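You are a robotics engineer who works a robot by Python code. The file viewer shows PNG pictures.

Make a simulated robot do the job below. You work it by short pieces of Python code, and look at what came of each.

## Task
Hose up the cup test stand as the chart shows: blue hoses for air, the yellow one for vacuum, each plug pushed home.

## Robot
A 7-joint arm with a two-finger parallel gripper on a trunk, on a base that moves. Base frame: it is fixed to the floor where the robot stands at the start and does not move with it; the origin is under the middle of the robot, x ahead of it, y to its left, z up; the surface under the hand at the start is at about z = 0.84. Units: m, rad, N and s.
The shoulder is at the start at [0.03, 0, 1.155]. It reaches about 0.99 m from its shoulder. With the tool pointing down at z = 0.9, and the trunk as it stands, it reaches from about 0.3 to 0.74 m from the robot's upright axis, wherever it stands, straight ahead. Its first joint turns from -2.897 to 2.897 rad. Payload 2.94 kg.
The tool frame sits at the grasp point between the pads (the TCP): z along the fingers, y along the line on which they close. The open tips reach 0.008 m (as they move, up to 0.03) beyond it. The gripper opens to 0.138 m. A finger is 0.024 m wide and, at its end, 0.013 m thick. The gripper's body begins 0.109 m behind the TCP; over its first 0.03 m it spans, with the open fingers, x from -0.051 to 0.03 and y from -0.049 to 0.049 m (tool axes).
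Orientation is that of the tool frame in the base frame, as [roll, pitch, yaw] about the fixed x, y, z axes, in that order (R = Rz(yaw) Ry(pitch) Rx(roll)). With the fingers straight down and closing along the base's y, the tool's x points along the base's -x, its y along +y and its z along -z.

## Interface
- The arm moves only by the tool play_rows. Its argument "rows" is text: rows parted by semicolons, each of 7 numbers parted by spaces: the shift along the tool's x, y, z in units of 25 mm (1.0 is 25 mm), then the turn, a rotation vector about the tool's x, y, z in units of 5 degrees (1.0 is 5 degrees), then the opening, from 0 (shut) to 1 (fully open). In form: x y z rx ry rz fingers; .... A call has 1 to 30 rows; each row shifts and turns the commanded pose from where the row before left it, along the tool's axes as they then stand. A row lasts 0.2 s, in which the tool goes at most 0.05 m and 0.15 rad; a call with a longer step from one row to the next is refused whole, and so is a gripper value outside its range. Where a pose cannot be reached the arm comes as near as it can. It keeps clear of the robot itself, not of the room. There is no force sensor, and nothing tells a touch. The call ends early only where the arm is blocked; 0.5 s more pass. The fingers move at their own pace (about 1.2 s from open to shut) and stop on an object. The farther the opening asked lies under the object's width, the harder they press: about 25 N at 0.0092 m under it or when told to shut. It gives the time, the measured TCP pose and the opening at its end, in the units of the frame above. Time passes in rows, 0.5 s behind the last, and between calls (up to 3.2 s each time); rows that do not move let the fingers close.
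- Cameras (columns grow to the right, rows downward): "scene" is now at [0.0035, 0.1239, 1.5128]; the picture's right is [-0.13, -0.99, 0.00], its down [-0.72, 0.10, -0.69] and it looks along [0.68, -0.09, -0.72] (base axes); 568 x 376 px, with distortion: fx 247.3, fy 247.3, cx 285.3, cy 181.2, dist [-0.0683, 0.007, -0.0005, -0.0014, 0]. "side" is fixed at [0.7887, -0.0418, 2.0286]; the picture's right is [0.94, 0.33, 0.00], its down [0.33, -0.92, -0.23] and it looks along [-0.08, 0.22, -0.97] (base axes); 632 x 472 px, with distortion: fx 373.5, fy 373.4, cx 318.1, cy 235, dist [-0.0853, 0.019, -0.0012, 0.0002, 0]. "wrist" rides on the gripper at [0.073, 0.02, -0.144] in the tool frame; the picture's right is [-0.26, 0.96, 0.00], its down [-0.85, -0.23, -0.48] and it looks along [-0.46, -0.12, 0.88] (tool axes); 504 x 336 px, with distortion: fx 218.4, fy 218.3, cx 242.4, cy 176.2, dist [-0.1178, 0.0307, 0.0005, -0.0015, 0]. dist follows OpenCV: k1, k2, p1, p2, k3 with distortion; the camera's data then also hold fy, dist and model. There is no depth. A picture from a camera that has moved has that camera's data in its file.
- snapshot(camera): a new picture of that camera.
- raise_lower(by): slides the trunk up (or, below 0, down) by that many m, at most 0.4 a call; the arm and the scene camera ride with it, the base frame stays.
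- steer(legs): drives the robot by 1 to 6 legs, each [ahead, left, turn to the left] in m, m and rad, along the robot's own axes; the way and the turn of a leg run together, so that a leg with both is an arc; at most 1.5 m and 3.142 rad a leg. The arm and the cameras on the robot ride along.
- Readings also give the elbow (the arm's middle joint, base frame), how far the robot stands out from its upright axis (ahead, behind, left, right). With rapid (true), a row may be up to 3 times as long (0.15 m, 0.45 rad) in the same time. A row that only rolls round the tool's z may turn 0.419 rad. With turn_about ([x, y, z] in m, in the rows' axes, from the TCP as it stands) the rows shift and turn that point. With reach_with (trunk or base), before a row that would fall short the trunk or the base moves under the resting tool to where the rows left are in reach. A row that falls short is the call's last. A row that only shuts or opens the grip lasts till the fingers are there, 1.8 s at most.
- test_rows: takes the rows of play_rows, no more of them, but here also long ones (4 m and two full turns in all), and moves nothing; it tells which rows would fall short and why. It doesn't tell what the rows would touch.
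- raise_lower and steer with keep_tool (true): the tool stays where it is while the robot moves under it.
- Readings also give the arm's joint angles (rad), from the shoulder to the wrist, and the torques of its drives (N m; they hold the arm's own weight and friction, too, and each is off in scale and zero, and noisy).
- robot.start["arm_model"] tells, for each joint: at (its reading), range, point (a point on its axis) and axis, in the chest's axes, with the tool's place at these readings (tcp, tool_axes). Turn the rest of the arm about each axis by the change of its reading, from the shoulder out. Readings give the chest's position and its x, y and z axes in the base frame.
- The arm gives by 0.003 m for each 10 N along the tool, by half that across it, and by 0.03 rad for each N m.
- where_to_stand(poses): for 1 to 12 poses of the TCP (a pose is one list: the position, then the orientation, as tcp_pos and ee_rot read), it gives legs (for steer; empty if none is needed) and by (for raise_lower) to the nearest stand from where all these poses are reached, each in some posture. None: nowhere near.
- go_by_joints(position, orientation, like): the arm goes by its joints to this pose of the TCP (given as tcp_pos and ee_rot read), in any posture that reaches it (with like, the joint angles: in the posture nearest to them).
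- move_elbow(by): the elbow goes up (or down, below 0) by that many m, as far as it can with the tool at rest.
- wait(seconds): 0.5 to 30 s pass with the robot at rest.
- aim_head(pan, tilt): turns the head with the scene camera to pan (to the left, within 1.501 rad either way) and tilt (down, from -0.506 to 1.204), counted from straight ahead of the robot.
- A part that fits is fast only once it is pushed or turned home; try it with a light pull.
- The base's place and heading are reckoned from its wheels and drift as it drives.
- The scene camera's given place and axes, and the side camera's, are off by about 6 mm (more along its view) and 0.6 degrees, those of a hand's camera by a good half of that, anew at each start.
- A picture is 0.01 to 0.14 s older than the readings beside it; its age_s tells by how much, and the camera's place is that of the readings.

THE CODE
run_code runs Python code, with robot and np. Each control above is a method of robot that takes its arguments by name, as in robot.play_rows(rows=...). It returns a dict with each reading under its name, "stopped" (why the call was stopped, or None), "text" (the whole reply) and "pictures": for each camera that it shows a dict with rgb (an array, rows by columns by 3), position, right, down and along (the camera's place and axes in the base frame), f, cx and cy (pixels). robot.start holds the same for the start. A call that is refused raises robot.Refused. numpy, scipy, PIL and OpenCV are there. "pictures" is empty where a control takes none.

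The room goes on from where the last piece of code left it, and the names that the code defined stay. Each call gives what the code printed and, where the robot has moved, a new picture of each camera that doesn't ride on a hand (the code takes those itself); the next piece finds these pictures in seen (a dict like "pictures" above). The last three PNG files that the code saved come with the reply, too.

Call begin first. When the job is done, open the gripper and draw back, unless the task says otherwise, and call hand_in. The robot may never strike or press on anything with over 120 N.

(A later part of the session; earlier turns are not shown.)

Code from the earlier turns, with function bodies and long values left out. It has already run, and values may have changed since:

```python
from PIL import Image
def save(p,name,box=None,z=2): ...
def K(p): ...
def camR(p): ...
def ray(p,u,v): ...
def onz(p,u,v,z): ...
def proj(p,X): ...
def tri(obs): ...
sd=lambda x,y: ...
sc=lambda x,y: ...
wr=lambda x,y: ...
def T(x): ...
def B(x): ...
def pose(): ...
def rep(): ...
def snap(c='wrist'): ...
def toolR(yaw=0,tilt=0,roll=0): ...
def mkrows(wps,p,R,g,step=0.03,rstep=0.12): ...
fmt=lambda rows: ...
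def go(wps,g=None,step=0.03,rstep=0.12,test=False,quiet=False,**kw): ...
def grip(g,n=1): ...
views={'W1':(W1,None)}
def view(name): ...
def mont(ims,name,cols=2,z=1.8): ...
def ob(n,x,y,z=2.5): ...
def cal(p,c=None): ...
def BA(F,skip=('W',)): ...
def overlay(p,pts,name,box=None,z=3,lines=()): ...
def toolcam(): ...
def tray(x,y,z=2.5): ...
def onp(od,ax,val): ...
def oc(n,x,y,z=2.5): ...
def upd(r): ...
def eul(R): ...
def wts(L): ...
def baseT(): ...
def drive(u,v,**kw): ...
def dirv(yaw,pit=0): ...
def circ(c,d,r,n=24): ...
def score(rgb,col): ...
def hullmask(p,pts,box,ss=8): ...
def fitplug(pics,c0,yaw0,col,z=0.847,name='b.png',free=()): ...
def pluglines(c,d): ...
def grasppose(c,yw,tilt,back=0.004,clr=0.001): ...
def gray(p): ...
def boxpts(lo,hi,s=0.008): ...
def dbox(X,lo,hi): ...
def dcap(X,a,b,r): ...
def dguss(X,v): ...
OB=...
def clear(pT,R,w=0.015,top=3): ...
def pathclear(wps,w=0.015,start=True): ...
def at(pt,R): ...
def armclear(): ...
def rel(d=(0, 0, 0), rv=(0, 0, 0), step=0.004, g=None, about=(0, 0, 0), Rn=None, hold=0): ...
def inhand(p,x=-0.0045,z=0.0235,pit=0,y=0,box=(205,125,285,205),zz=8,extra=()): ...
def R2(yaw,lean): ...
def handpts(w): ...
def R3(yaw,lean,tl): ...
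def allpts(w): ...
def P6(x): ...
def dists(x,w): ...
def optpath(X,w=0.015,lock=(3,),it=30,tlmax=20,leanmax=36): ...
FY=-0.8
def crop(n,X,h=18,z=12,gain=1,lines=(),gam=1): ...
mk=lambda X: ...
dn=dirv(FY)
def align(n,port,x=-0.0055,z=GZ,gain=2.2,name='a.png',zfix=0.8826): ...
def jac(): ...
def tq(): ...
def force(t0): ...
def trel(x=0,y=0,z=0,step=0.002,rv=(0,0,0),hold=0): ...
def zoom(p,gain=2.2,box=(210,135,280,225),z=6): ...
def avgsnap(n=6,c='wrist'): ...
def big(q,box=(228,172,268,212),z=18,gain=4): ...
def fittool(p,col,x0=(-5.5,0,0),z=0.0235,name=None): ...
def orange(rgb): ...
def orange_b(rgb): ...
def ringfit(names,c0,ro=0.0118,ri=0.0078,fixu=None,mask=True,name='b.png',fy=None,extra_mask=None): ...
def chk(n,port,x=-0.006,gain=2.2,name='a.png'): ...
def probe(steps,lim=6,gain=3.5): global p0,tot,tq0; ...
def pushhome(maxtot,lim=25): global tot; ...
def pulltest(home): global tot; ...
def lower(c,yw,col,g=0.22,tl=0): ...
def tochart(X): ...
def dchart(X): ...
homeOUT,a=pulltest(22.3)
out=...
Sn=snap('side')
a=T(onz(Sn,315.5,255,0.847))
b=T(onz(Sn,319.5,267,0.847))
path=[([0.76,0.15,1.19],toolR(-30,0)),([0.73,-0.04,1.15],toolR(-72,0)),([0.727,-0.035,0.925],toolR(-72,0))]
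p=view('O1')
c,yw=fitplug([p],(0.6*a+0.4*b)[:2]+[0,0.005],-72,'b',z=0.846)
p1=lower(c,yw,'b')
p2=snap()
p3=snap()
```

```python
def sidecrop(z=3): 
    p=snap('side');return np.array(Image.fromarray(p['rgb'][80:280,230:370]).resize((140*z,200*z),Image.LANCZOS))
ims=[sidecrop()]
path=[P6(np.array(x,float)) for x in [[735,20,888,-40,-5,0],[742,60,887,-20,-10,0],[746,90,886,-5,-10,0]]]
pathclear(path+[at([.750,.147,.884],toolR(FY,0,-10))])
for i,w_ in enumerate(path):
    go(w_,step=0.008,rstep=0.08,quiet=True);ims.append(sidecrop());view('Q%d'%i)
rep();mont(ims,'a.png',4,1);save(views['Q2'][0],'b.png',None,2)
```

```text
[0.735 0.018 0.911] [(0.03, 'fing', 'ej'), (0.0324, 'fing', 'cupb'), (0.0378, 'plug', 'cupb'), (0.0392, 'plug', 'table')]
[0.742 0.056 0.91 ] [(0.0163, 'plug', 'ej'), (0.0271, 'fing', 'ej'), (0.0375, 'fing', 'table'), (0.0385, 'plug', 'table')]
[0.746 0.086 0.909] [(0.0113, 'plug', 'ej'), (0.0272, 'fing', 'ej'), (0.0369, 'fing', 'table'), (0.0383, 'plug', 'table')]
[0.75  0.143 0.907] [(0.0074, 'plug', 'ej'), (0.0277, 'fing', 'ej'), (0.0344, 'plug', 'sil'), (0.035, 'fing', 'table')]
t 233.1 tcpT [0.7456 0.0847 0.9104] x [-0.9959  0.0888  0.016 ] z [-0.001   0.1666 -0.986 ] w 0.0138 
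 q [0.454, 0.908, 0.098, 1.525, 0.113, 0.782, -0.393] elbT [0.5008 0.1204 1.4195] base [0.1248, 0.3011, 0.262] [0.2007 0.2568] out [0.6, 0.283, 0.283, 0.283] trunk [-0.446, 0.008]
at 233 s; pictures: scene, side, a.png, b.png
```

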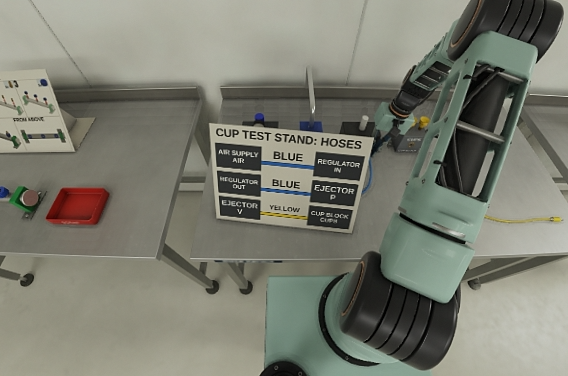

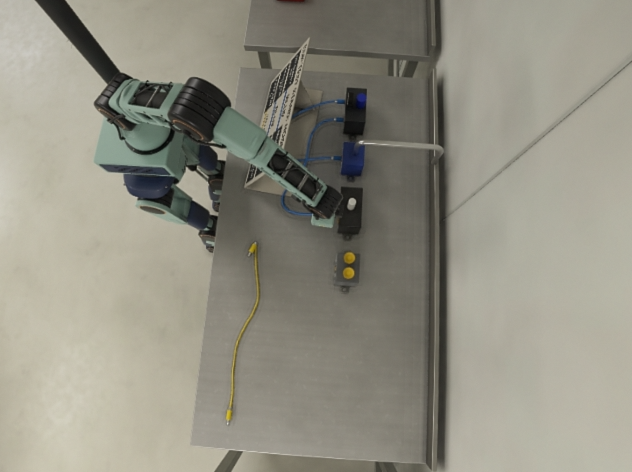

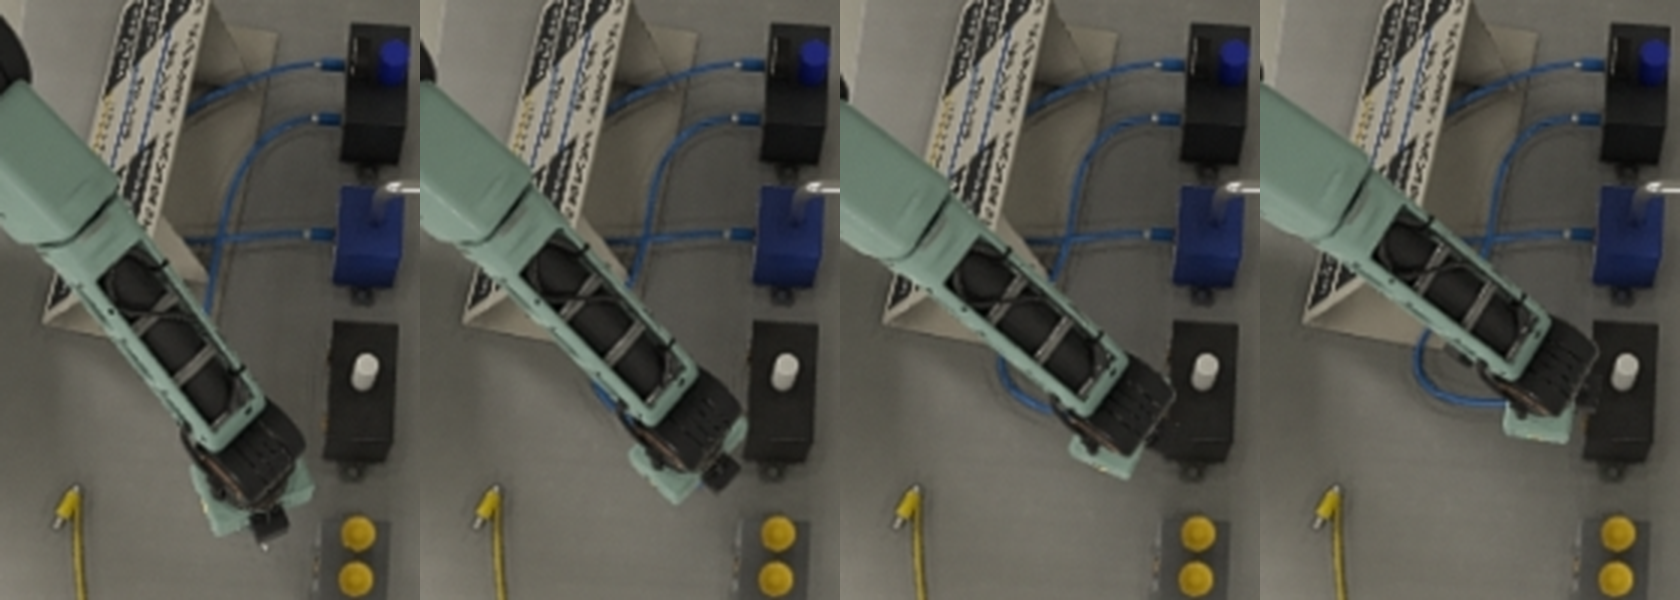

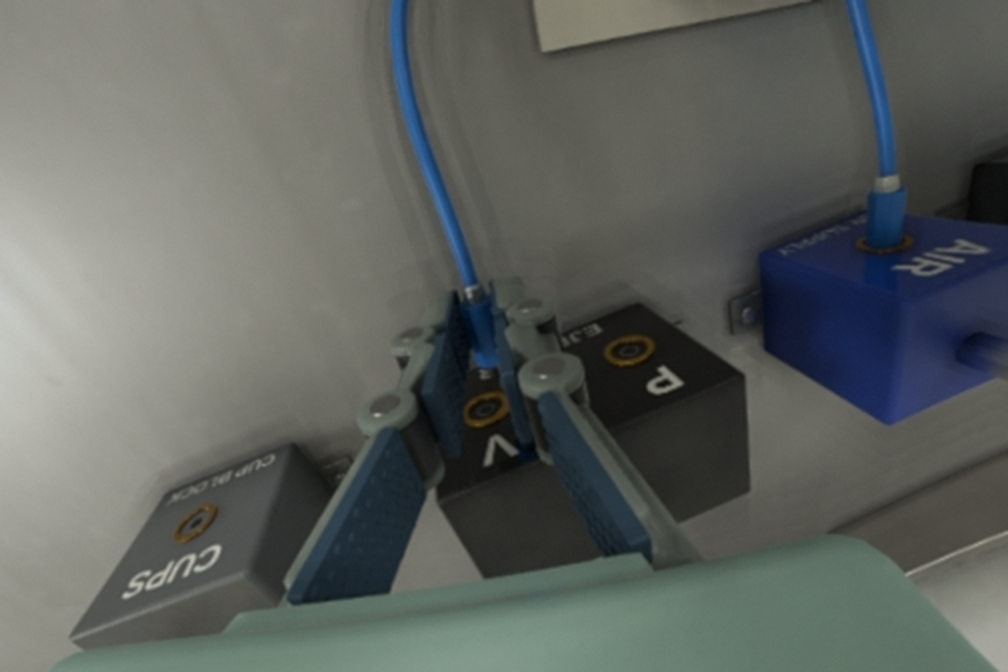

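```python
Pp=ringfit(['Q1','Q2','K0','N0','N2'],[.791,.147,.883],name='b.png')
for n in ('Q1','Q2'): ringfit([n],Pp,fixu=Pp[0],name=None)
Rin=toolR(FY,0,-8)
pre=(Pp-dn*(0.0355+0.006)-T(Rin@[0,0.0004,0.0235]),Rin);pathclear([pre])
go(pre,step=0.006,rstep=0.05);print('arm',armclear())
views['Q3']=(avgsnap(3),pose());a,b=chk('Q3',Pp)
Image.fromarray(sidecrop(4)).save('c.png')
```

```text
['Q1', 'Q2', 'K0', 'N0', 'N2'] ring [0.7908 0.1479 0.8839] cost 1.38
['Q1'] ring [0.7908 0.1477 0.8851] cost 0.13
['Q2'] ring [0.7908 0.148  0.8839] cost 0.12
[0.749 0.145 0.907] [(0.0081, 'plug', 'ej'), (0.0283, 'fing', 'ej'), (0.0348, 'plug', 'sil'), (0.0355, 'fing', 'table')]
t 235.7 tcpT [0.7495 0.1458 0.906 ] x [-0.9999  0.0129 -0.003 ] z [ 0.0049  0.149  -0.9888] w 0.0138 
 q [0.351, 0.874, 0.108, 1.607, 0.094, 0.702, -0.347] elbT [0.5089 0.153  1.4308] base [0.1248, 0.3011, 0.262] [0.2007 0.2568] out [0.601, 0.283, 0.283, 0.283] trunk [-0.446, 0.008]
 err [ 0.0003  0.001  -0.0011] [ 0.5687 -0.1795  0.0598]
arm 0.094
['Q3'] ring [0.7908 0.1484 0.8833] cost 0.08
 ring in tool (u fixed) [-40.1692  -0.2325  23.8724]  (z fixed) [-39.7956  -0.1656  23.3239] pix [251.2806 198.0604]
at 236 s; pictures: scene, side, b.png, a.png, c.png
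```

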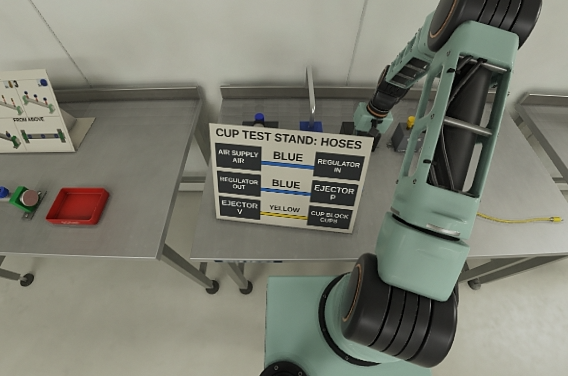

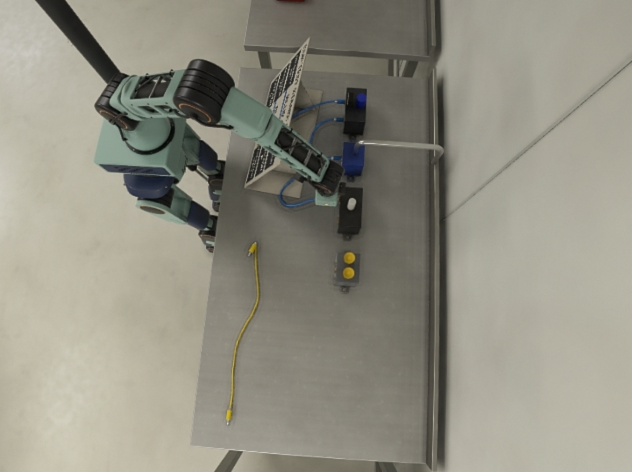

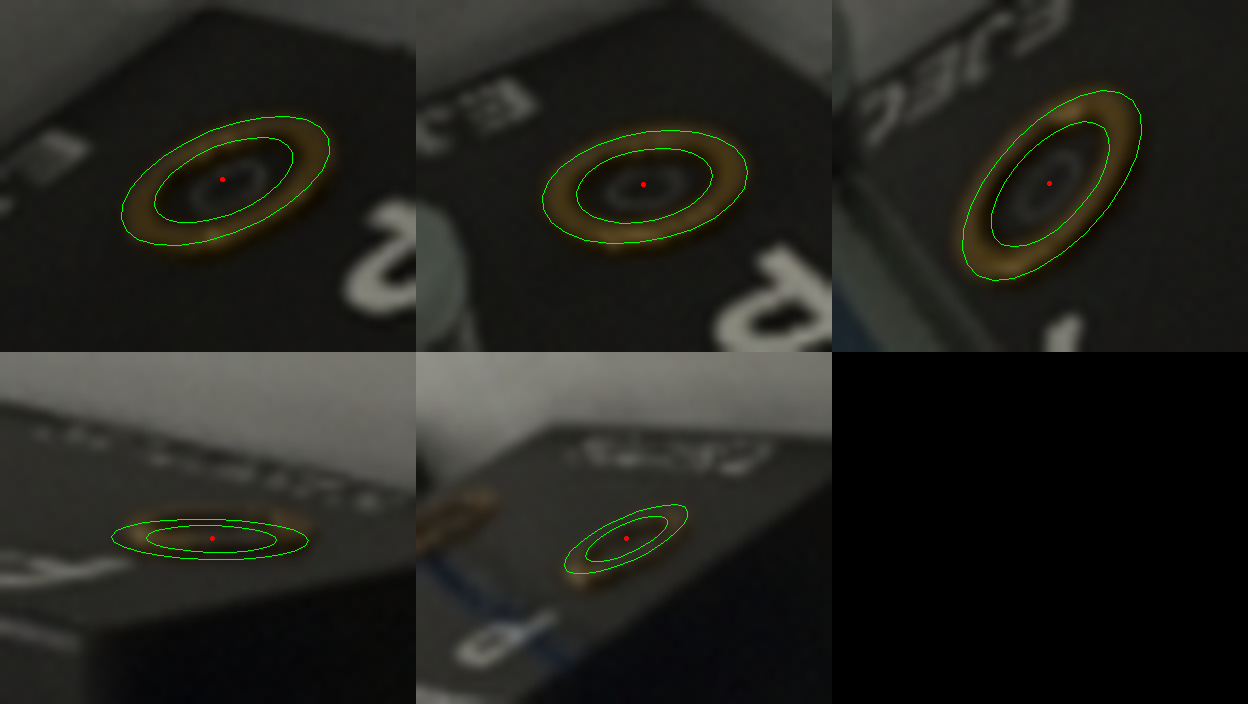

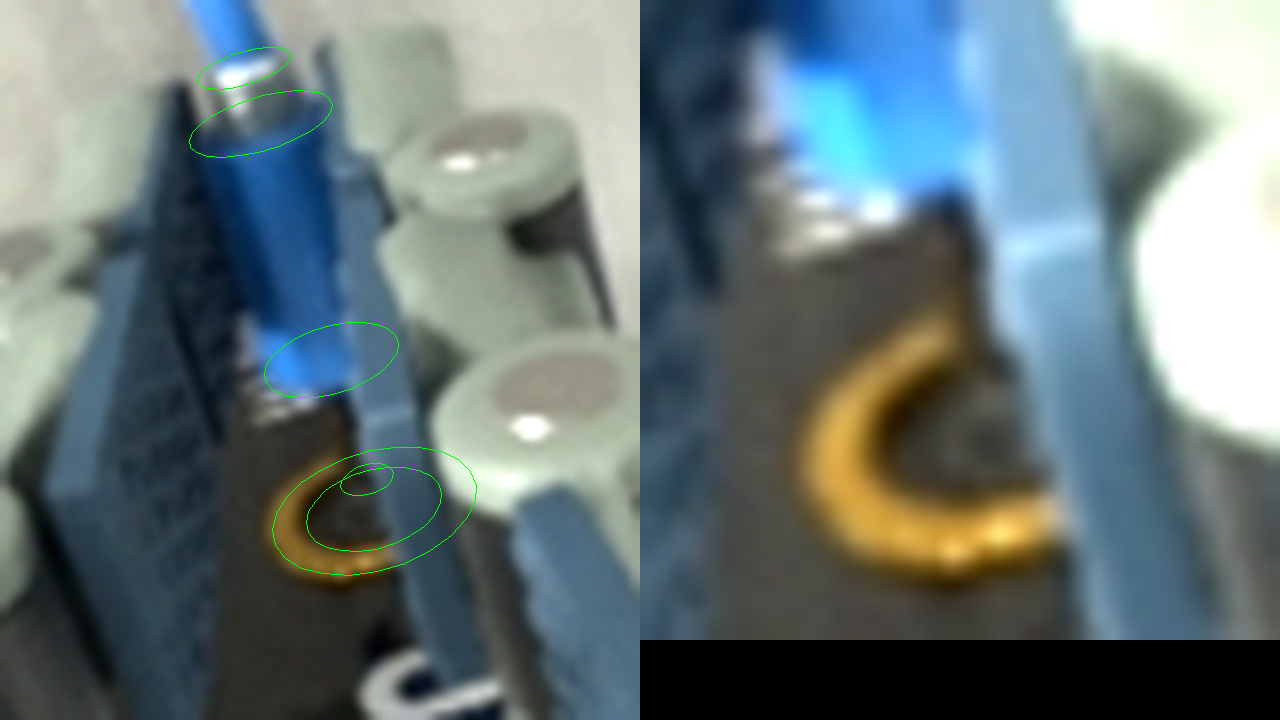

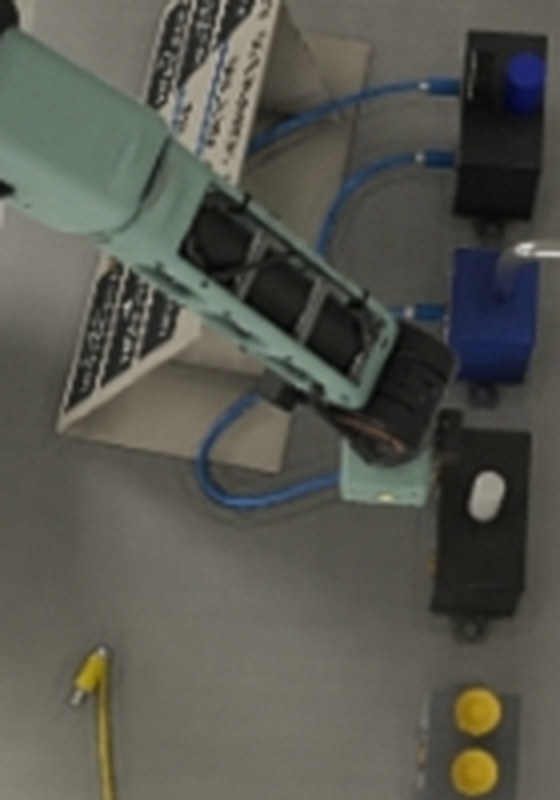

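```python
trel(y=-0.4)
probe([4,2,2,2,2],lim=7)
```

```text
4 [3.8165 0.2907 1.9   ] [ 0.2  0.8 -1.6]
6 [ 4.9412 -1.2666  0.2   ] [-0.6  0.8 -0.5]
8 [8.6662 0.191  2.3   ] [-1.1  2.7 -0.6]
10 [ 8.9448 -0.3013  1.9   ] [-2.8  2.7  0.9]
12 [10.1602 -1.1573  1.8   ] [-4.4  2.3  2.5]
at 239 s; pictures: scene, side, a.png
```

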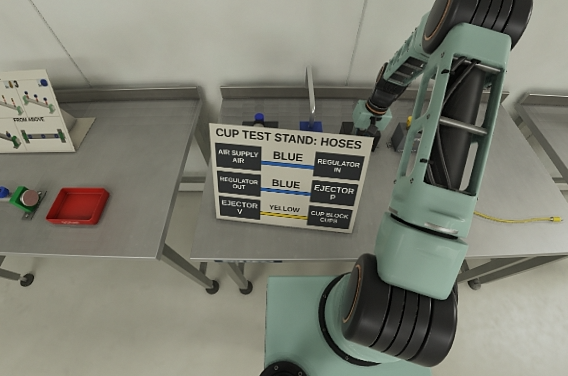

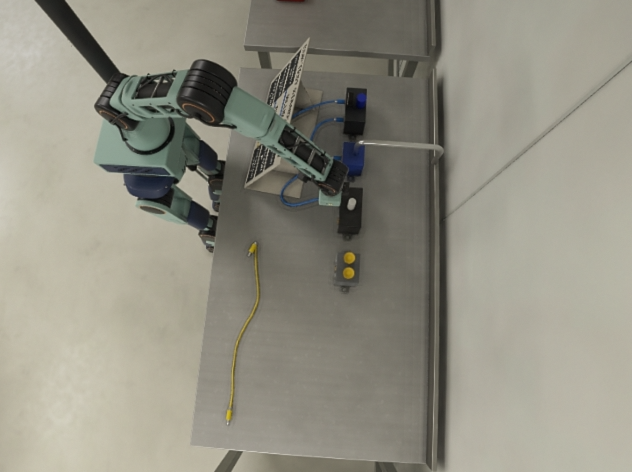

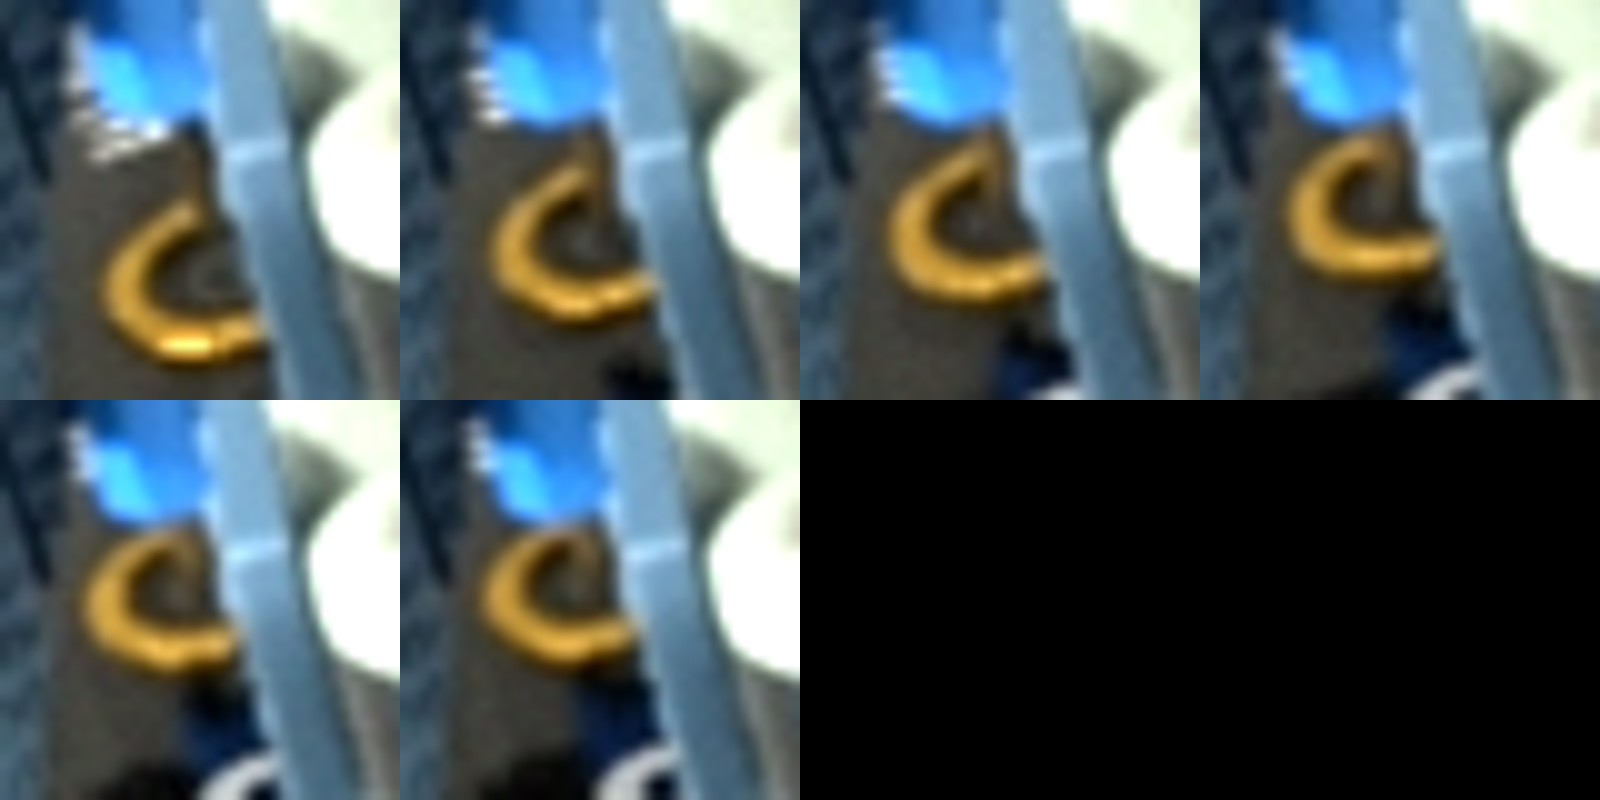

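```python
trel(y=-0.6,z=-0.5)
pushhome(36,lim=23)
```

```text
14.5 [12.7402 -0.835   1.5   ] [-4.1  1.2  1. ]
17.0 [13.9605 -0.5508  3.2   ] [-5.6  1.2  1. ]
19.5 [15.4918 -1.3906  1.6   ] [-8.2  2.2  3.4]
22.0 [16.8676 -1.6684  2.1   ] [-11.6   0.7   3.8]
24.5 [17.1405 -1.4327  2.5   ] [-15.1   1.3   5.9]
27.0 [20.3148 -1.5866  2.8   ] [-14.2   0.3   6.8]
29.5 [20.4112 -1.6133  2.9   ] [-18.5   1.4   5.4]
32.0 [20.6307 -1.5704  2.9   ] [-22.3   1.1   5.6]
34.5 [21.8672 -1.602   1.7   ] [-26.   -0.1   8. ]
at 244 s; pictures: scene, side, a.png
```

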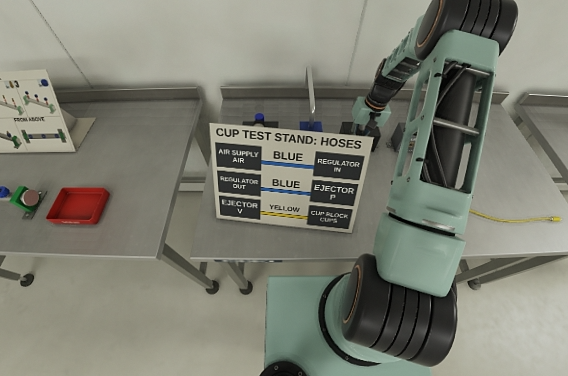

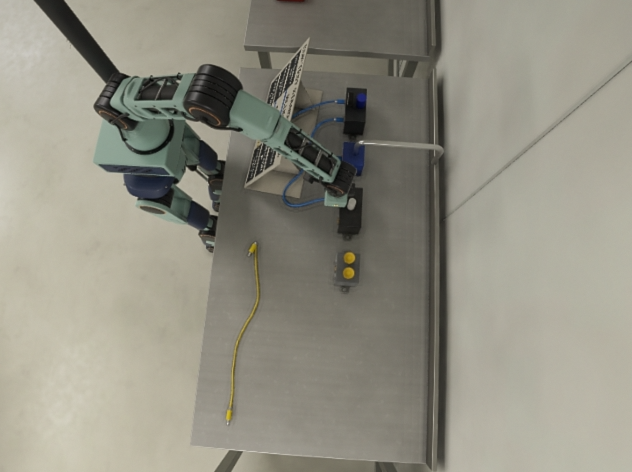

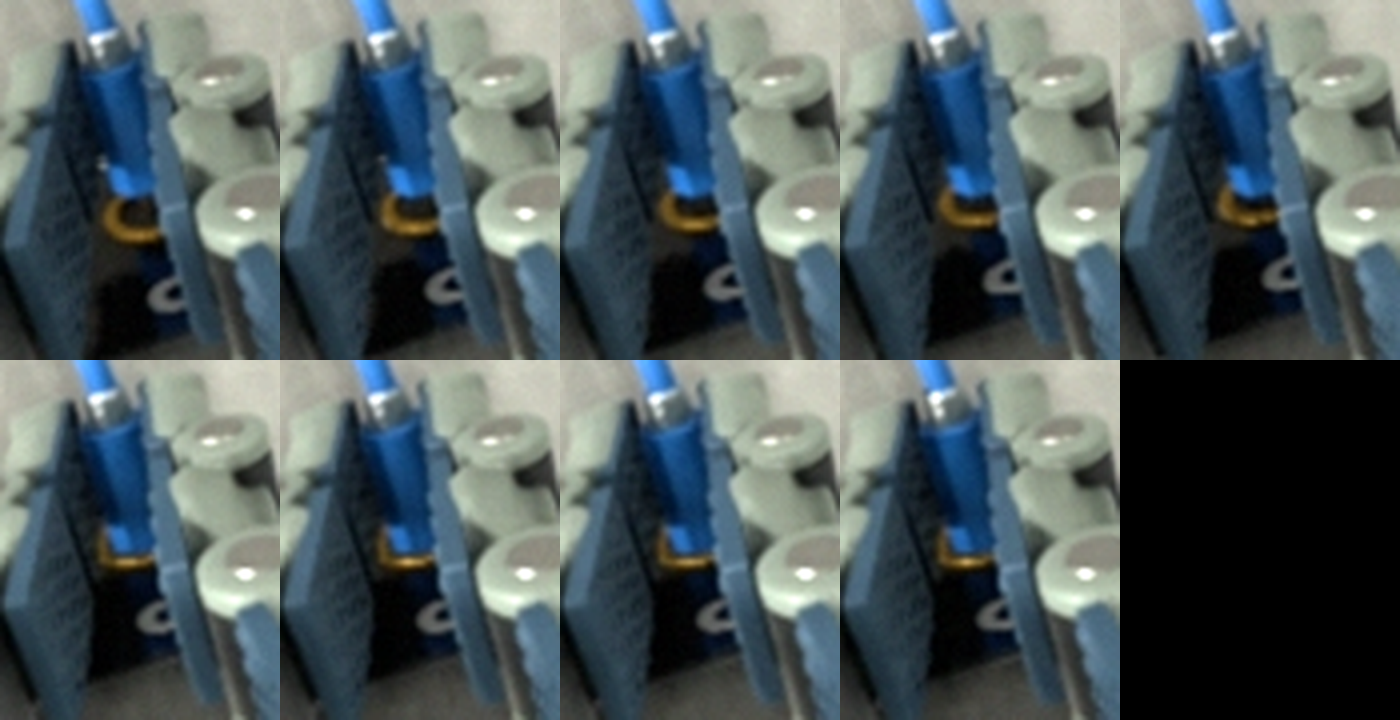

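```python
homeP,a=pulltest(20.8)
grip(0.22);p=avgsnap(3);mont([zoom(a,z=8),zoom(p,z=8)],'a.png',2,1)
out=[at(homeP+[-0.003,-0.003,0.022],R3(0,-8,0)),P6(np.array([762,135,950,0,-8,3.])),P6(np.array([760,130,1050,0,0,5.])),P6(np.array([760,200,1130,0,0,5.]))]
pathclear(out,0.03)
go(out[:1],step=0.008,quiet=True);go(out[1:],step=0.02)
p=view('R0');save(p,'b.png',None,2.5)
```

```text
rest [21.2566 -0.81    1.3   ] [-2.3  2.9 -1.6]
pull [20.8712 -0.7031  1.    ] [ 8.9  3.9 -8.4]
rest [21.0372 -0.853   1.1   ] [ 0.2  1.6 -3.1]
grip point [0.7706 0.1485 0.8837]
width 0.03
[0.768 0.142 0.929] [(0.0074, 'fing', 'ej'), (0.0303, 'fing', 'sil'), (0.0339, 'box', 'sil'), (0.0352, 'fing', 'table')]
[0.763 0.132 0.973] [(0.0104, 'fing', 'ej'), (0.0324, 'fing', 'sil'), (0.0455, 'cam', 'chart'), (0.0554, 'box', 'sil')]
[0.762 0.13  1.073] [(0.0235, 'fing', 'ej'), (0.0382, 'fing', 'sil'), (0.0607, 'cam', 'chart'), (0.0931, 'fing', 'air')]
[0.762 0.2   1.153] [(0.0847, 'fing', 'sil'), (0.1115, 'fing', 'chart'), (0.1184, 'fing', 'ej'), (0.1245, 'fing', 'pipe')]
t 252.4 tcpT [0.7615 0.2009 1.1514] x [-0.9963 -0.005   0.0859] z [-0.0859 -0.002  -0.9963] w 0.03 
 q [0.113, 0.553, 0.038, 1.375, -0.031, 1.3, -0.082] elbT [0.4481 0.2308 1.5131] base [0.1248, 0.3011, 0.262] [0.2007 0.2568] out [0.627, 0.283, 0.283, 0.283] trunk [-0.446, 0.008]
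 err [-0.0006  0.0009 -0.002 ] [-0.0907 -0.0728  0.2982]
at 252 s; pictures: scene, side, a.png, b.png
```

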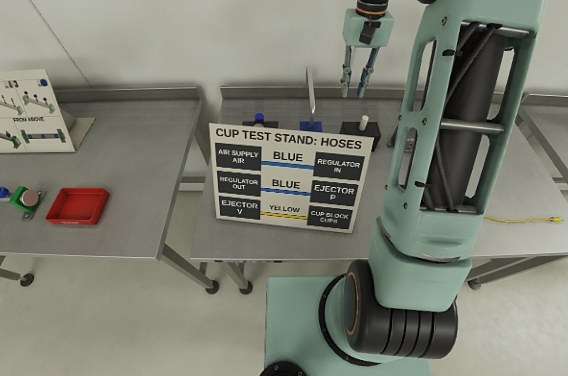

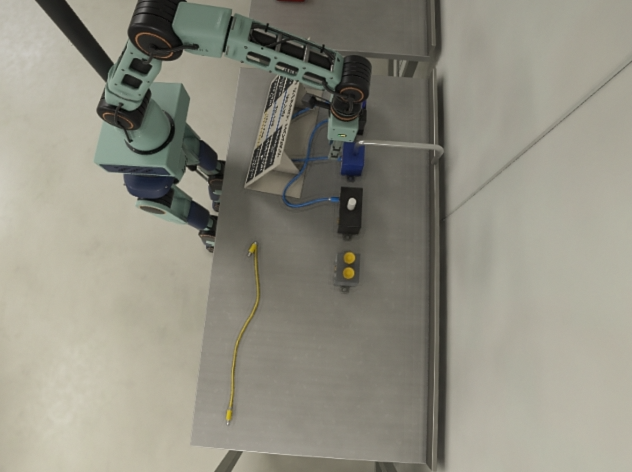

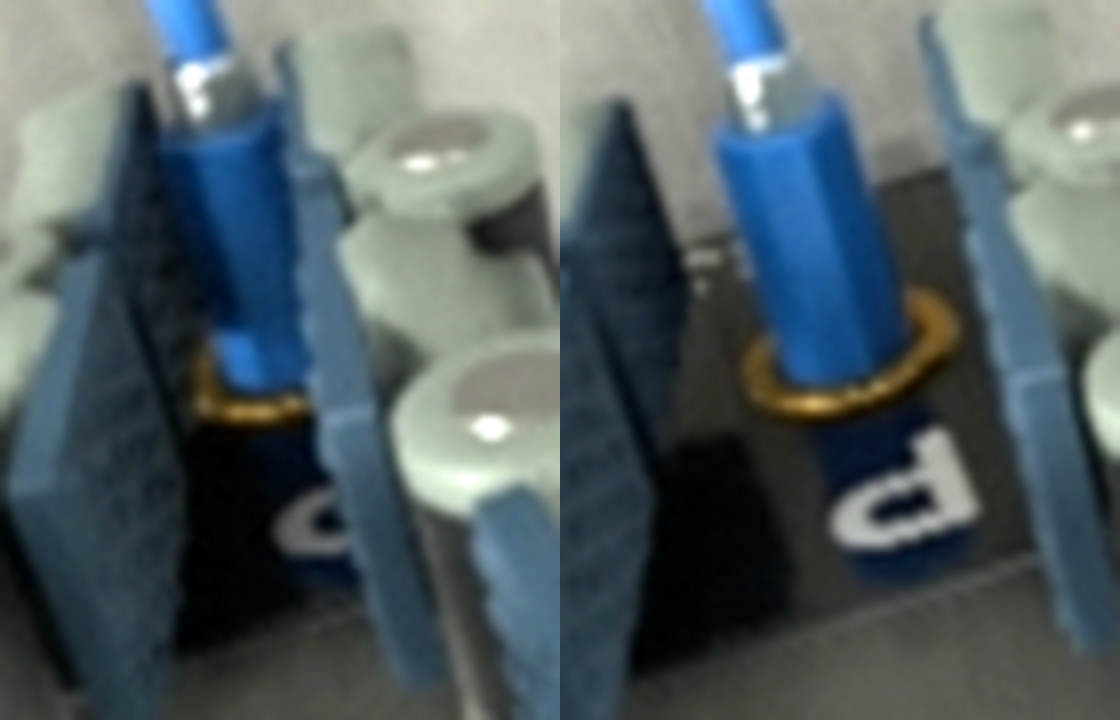

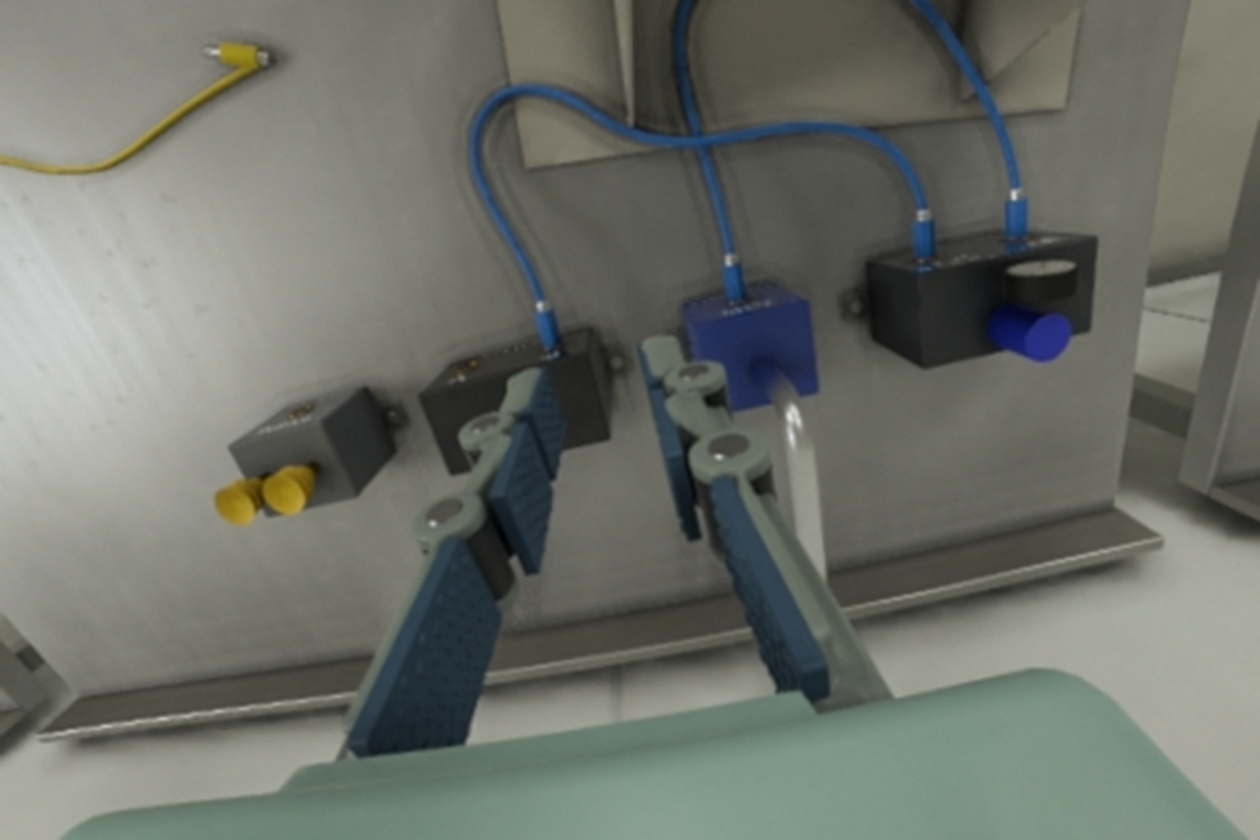

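```python
OB['hP']=lambda X:dcap(X,[.79,.148,.884],[.68,.13,.87],.008)
go(([0.70,0.18,1.22],toolR(0,0)),quiet=True)
drive(0.20,-0.17)
path=[([0.56,-0.48,1.12],toolR(-70,0)),([0.50,-0.525,0.925],toolR(-92,0))]
go(path,test=True);go(path,g=0.3)
p=view('S1');save(p,'a.png',None,2)
c,yw=fitplug([p],[0.50,-0.536],-92,'y',z=0.846)
```

```text
t 257.8 tcpT [ 0.7018 -0.254   1.2206] x [-0.9999  0.0099  0.007 ] z [-0.007  -0.0005 -1.    ] w 0.03 
 q [0.171, 0.283, 0.026, 1.58, -0.012, 1.285, -0.147] elbT [ 0.3625 -0.2008  1.5586] base [0.2394, -0.1145, 0.256] [ 0.2001 -0.1743] out [0.553, 0.283, 0.283, 0.283] trunk [-0.446, 0.008]
every row is in reach
t 261.9 tcpT [ 0.499  -0.5262  0.9252] x [0.0323 0.9995 0.    ] z [-0.0016  0.0001 -1.    ] w 0.0407 
 q [0.66, 0.679, -0.291, 1.995, 0.368, 0.518, 0.377] elbT [ 0.4203 -0.3381  1.4841] base [0.2393, -0.1142, 0.256] [ 0.2001 -0.174 ] out [0.352, 0.283, 0.283, 0.398] trunk [-0.446, 0.008]
 err [-0.001  -0.0012  0.0002] [0.0031 0.0912 0.1481]
plug [ 0.4999 -0.5373  0.846 ] yaw -93.1 pitch 0.0 cost 109.8
at 262 s; pictures: scene, side, a.png, b.png
```

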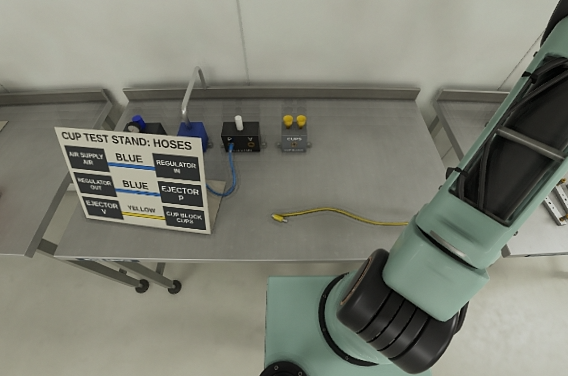

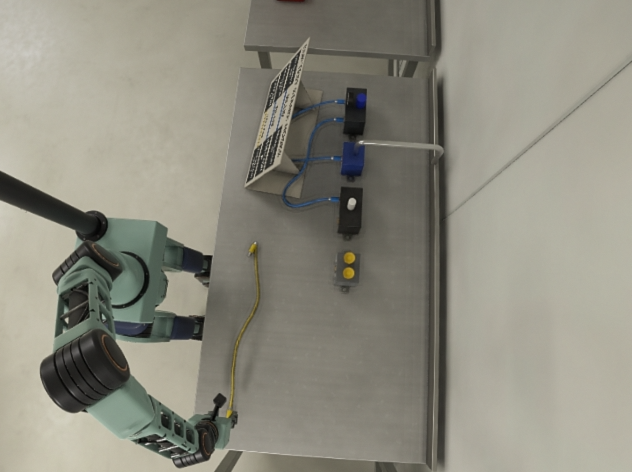

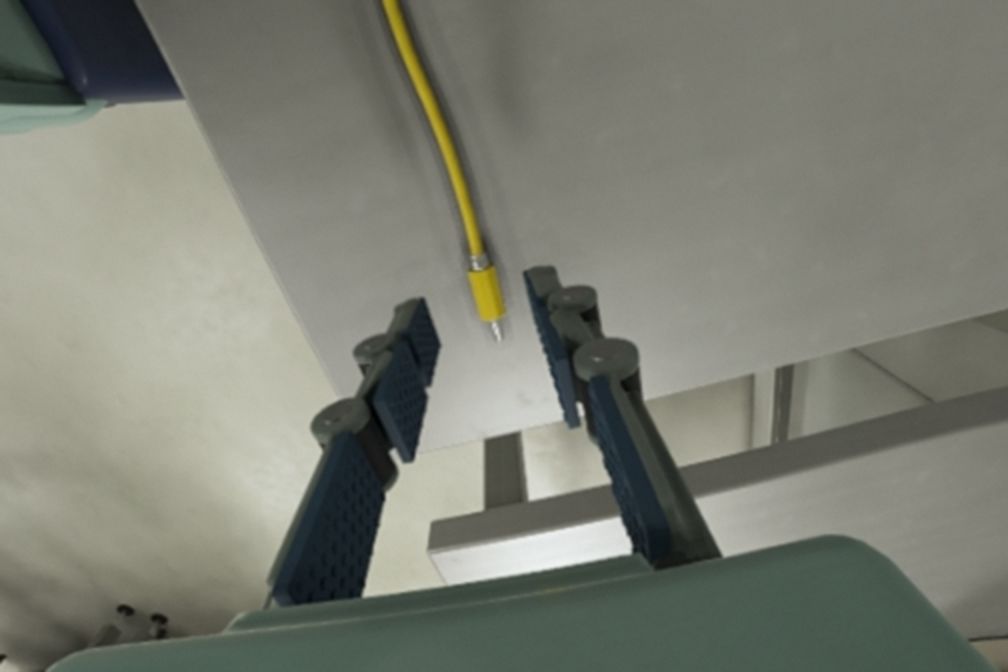

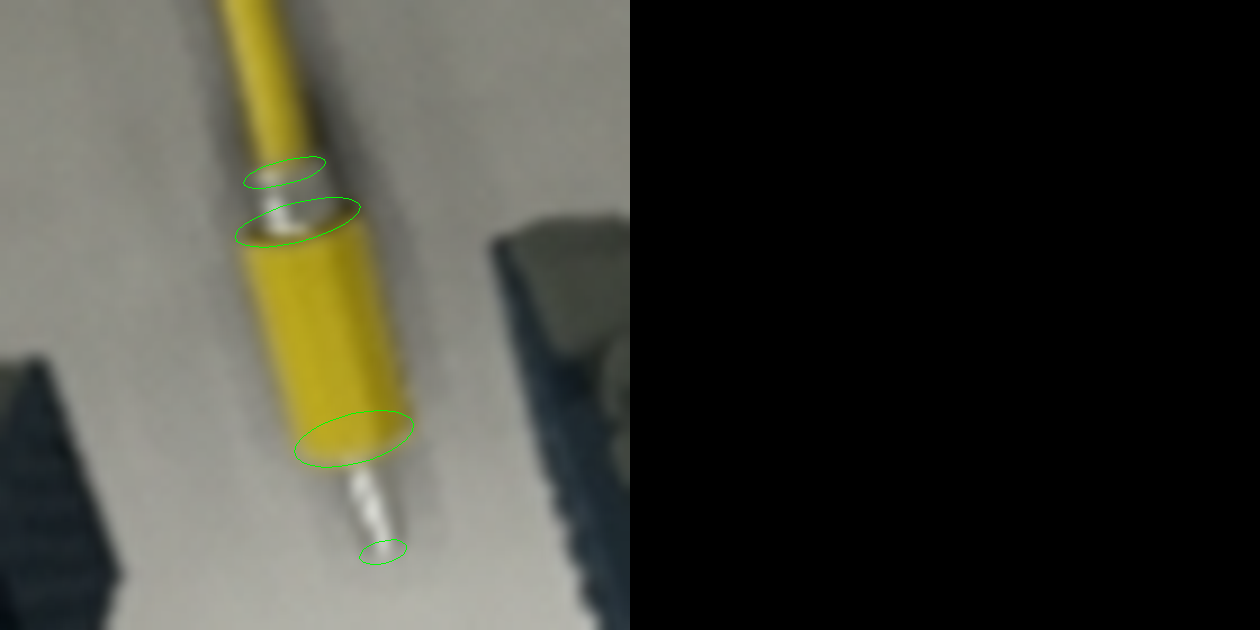

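```python
go(([0.51,-0.535,0.90],toolR(-10,20)),g=0.8)
p=view('S2');save(p,'a.png',None,2)
c2,yw2=fitplug([views['S1'][0],p],c,yw,'y',z=0.846,free=('z','p'))
```

```text
t 265.0 tcpT [ 0.5114 -0.5346  0.9014] x [-0.925   0.1616 -0.3438] z [ 0.3384 -0.0607 -0.939 ] w 0.1099 
 q [1.445, 0.752, 0.449, 2.152, -0.154, 0.087, -0.827] elbT [ 0.2758 -0.4362  1.4672] base [0.2393, -0.1142, 0.256] [ 0.2001 -0.174 ] out [0.344, 0.283, 0.283, 0.431] trunk [-0.446, 0.008]
 err [0.0014 0.0004 0.0014] [-0.1036 -0.0943  0.0604]
plug [ 0.4998 -0.5369  0.8452] yaw -93.8 pitch 1.3 cost 183.0
at 265 s; pictures: scene, side, a.png, b.png
```

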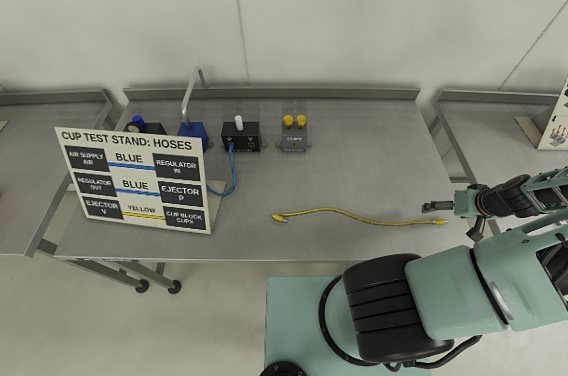

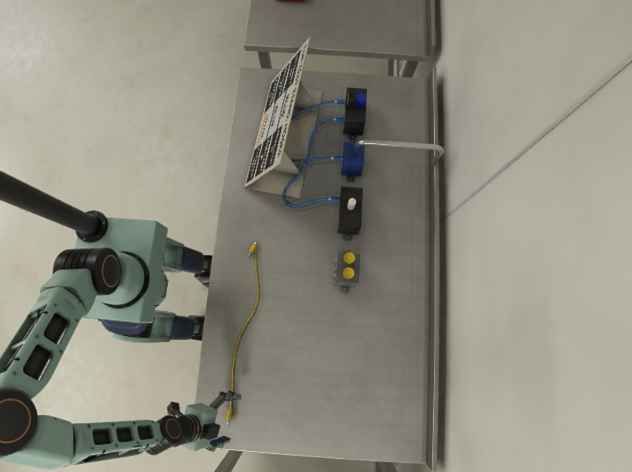

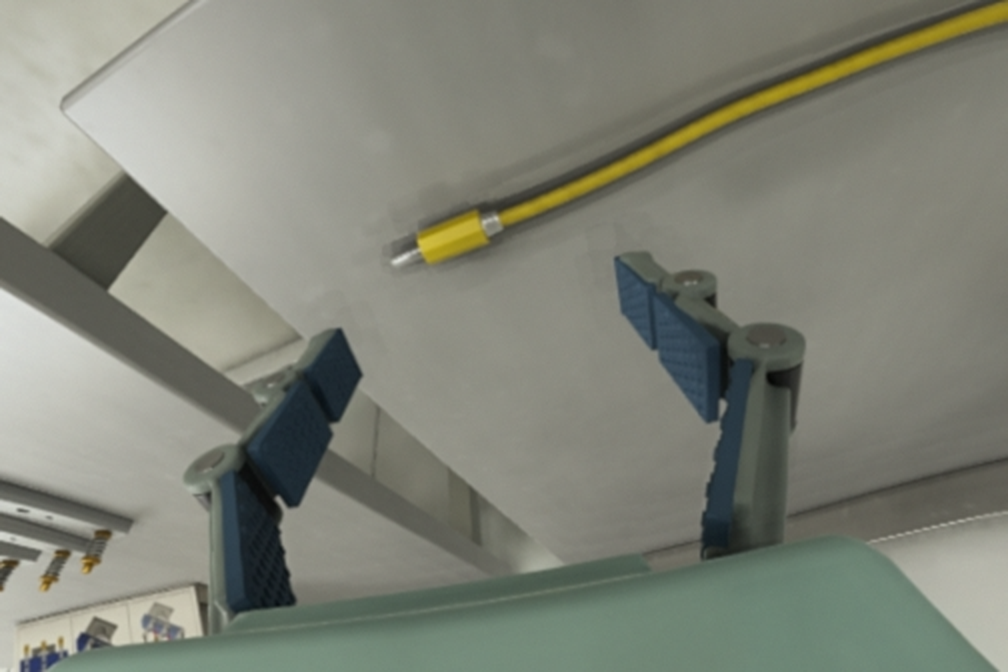

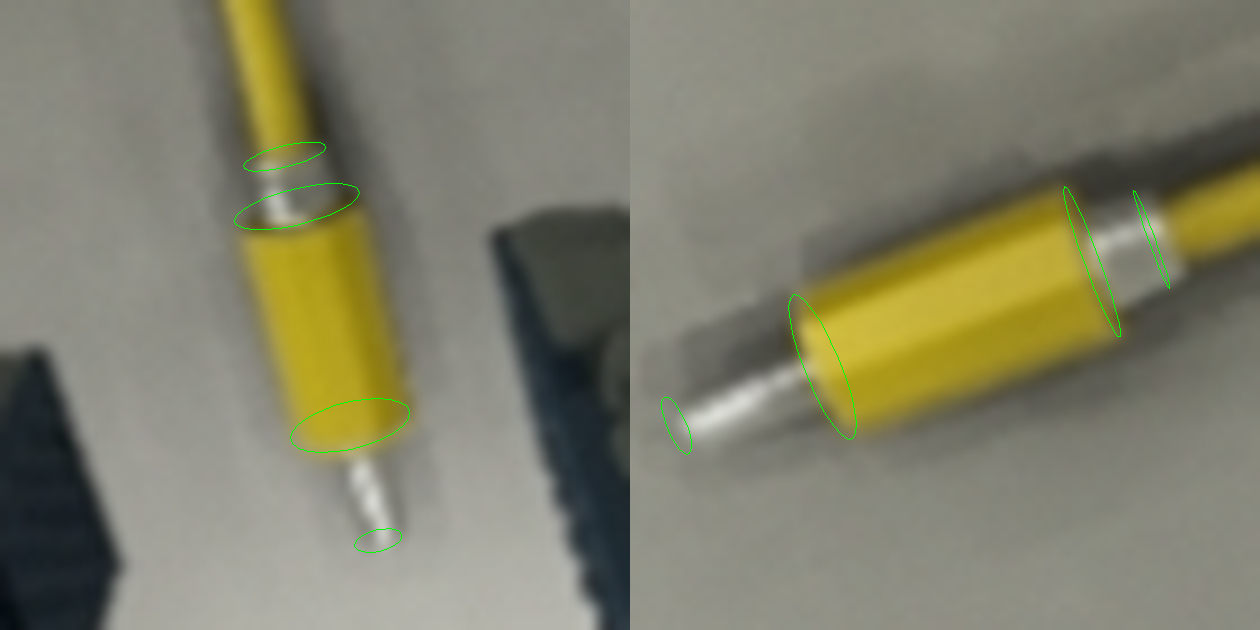

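```python
go([([0.51,-0.535,0.94],toolR(-20,10)),([0.50,-0.53,0.93],toolR(-93.5,0))],quiet=True);grip(0.22)
p1=lower(c,-93.5,'y')
grip(0);upd(robot.wait(seconds=0.5));print(pose()[0][2]);p2=snap()
rel([0,0,0.04],step=0.01);p3=snap()
mont([inhand(p1,x=-0.0055,zz=6),inhand(p2,x=-0.0055,zz=6),inhand(p3,x=-0.0055,zz=6)],'a.png',3,1)
path=[([0.56,-0.54,1.15],toolR(-88,20)),([0.62,-0.53,1.33],toolR(-80,35)),([0.68,-0.48,1.44],toolR(-45,45)),([0.73,-0.42,1.46],toolR(20,45)),([0.70,-0.39,1.46],toolR(70,45))]
go(path,test=True)
go(path[:2],step=0.025)
save(snap('side'),'c.png',(180,170,440,470),3)
```

```text
width 0.0302
in tool: x -5.0 y -1.5 yaw -0.2
t 271.8 tcpT [ 0.4998 -0.5299  0.8699] x [0.0563 0.9984 0.    ] z [ 0.0056 -0.0003 -1.    ] w 0.0302 
 q [0.764, 0.803, -0.176, 1.958, 0.337, 0.407, 0.414] elbT [ 0.4293 -0.375   1.4507] base [0.2393, -0.1142, 0.256] [ 0.2001 -0.174 ] out [0.353, 0.283, 0.283, 0.403] trunk [-0.446, 0.008]
in tool: x -5.3 y 0.2 yaw -0.3
width 0.014
0.8698
would fall short: row 9 (row 9: joint 6 at its end (1 is at the shoulder); short by 0.004 m and 0.07 rad; no clear posture reaches the last pose from here; it does with the base 0.1 m ahead and 0.0 to the left; it does with the tool turned by [-0.017, -0.192, -0.192] rad about the base axes; with reach_with the robot looks for a place from which the rows are in reach)
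t 278.5 tcpT [ 0.6213 -0.5314  1.3302] x [-0.1366  0.807  -0.5745] z [ 0.0933 -0.5669 -0.8185] w 0.014 
 q [-0.017, 0.108, -0.557, 1.651, -0.466, 1.03, 1.031] elbT [ 0.301  -0.1934  1.5791] base [0.2393, -0.1142, 0.256] [ 0.2001 -0.174 ] out [0.466, 0.283, 0.283, 0.38] trunk [-0.446, 0.008]
 err [ 0.0013 -0.0014  0.0002] [-0.0848  0.1088 -0.4781]
at 279 s; pictures: scene, side, a.png, c.png
```

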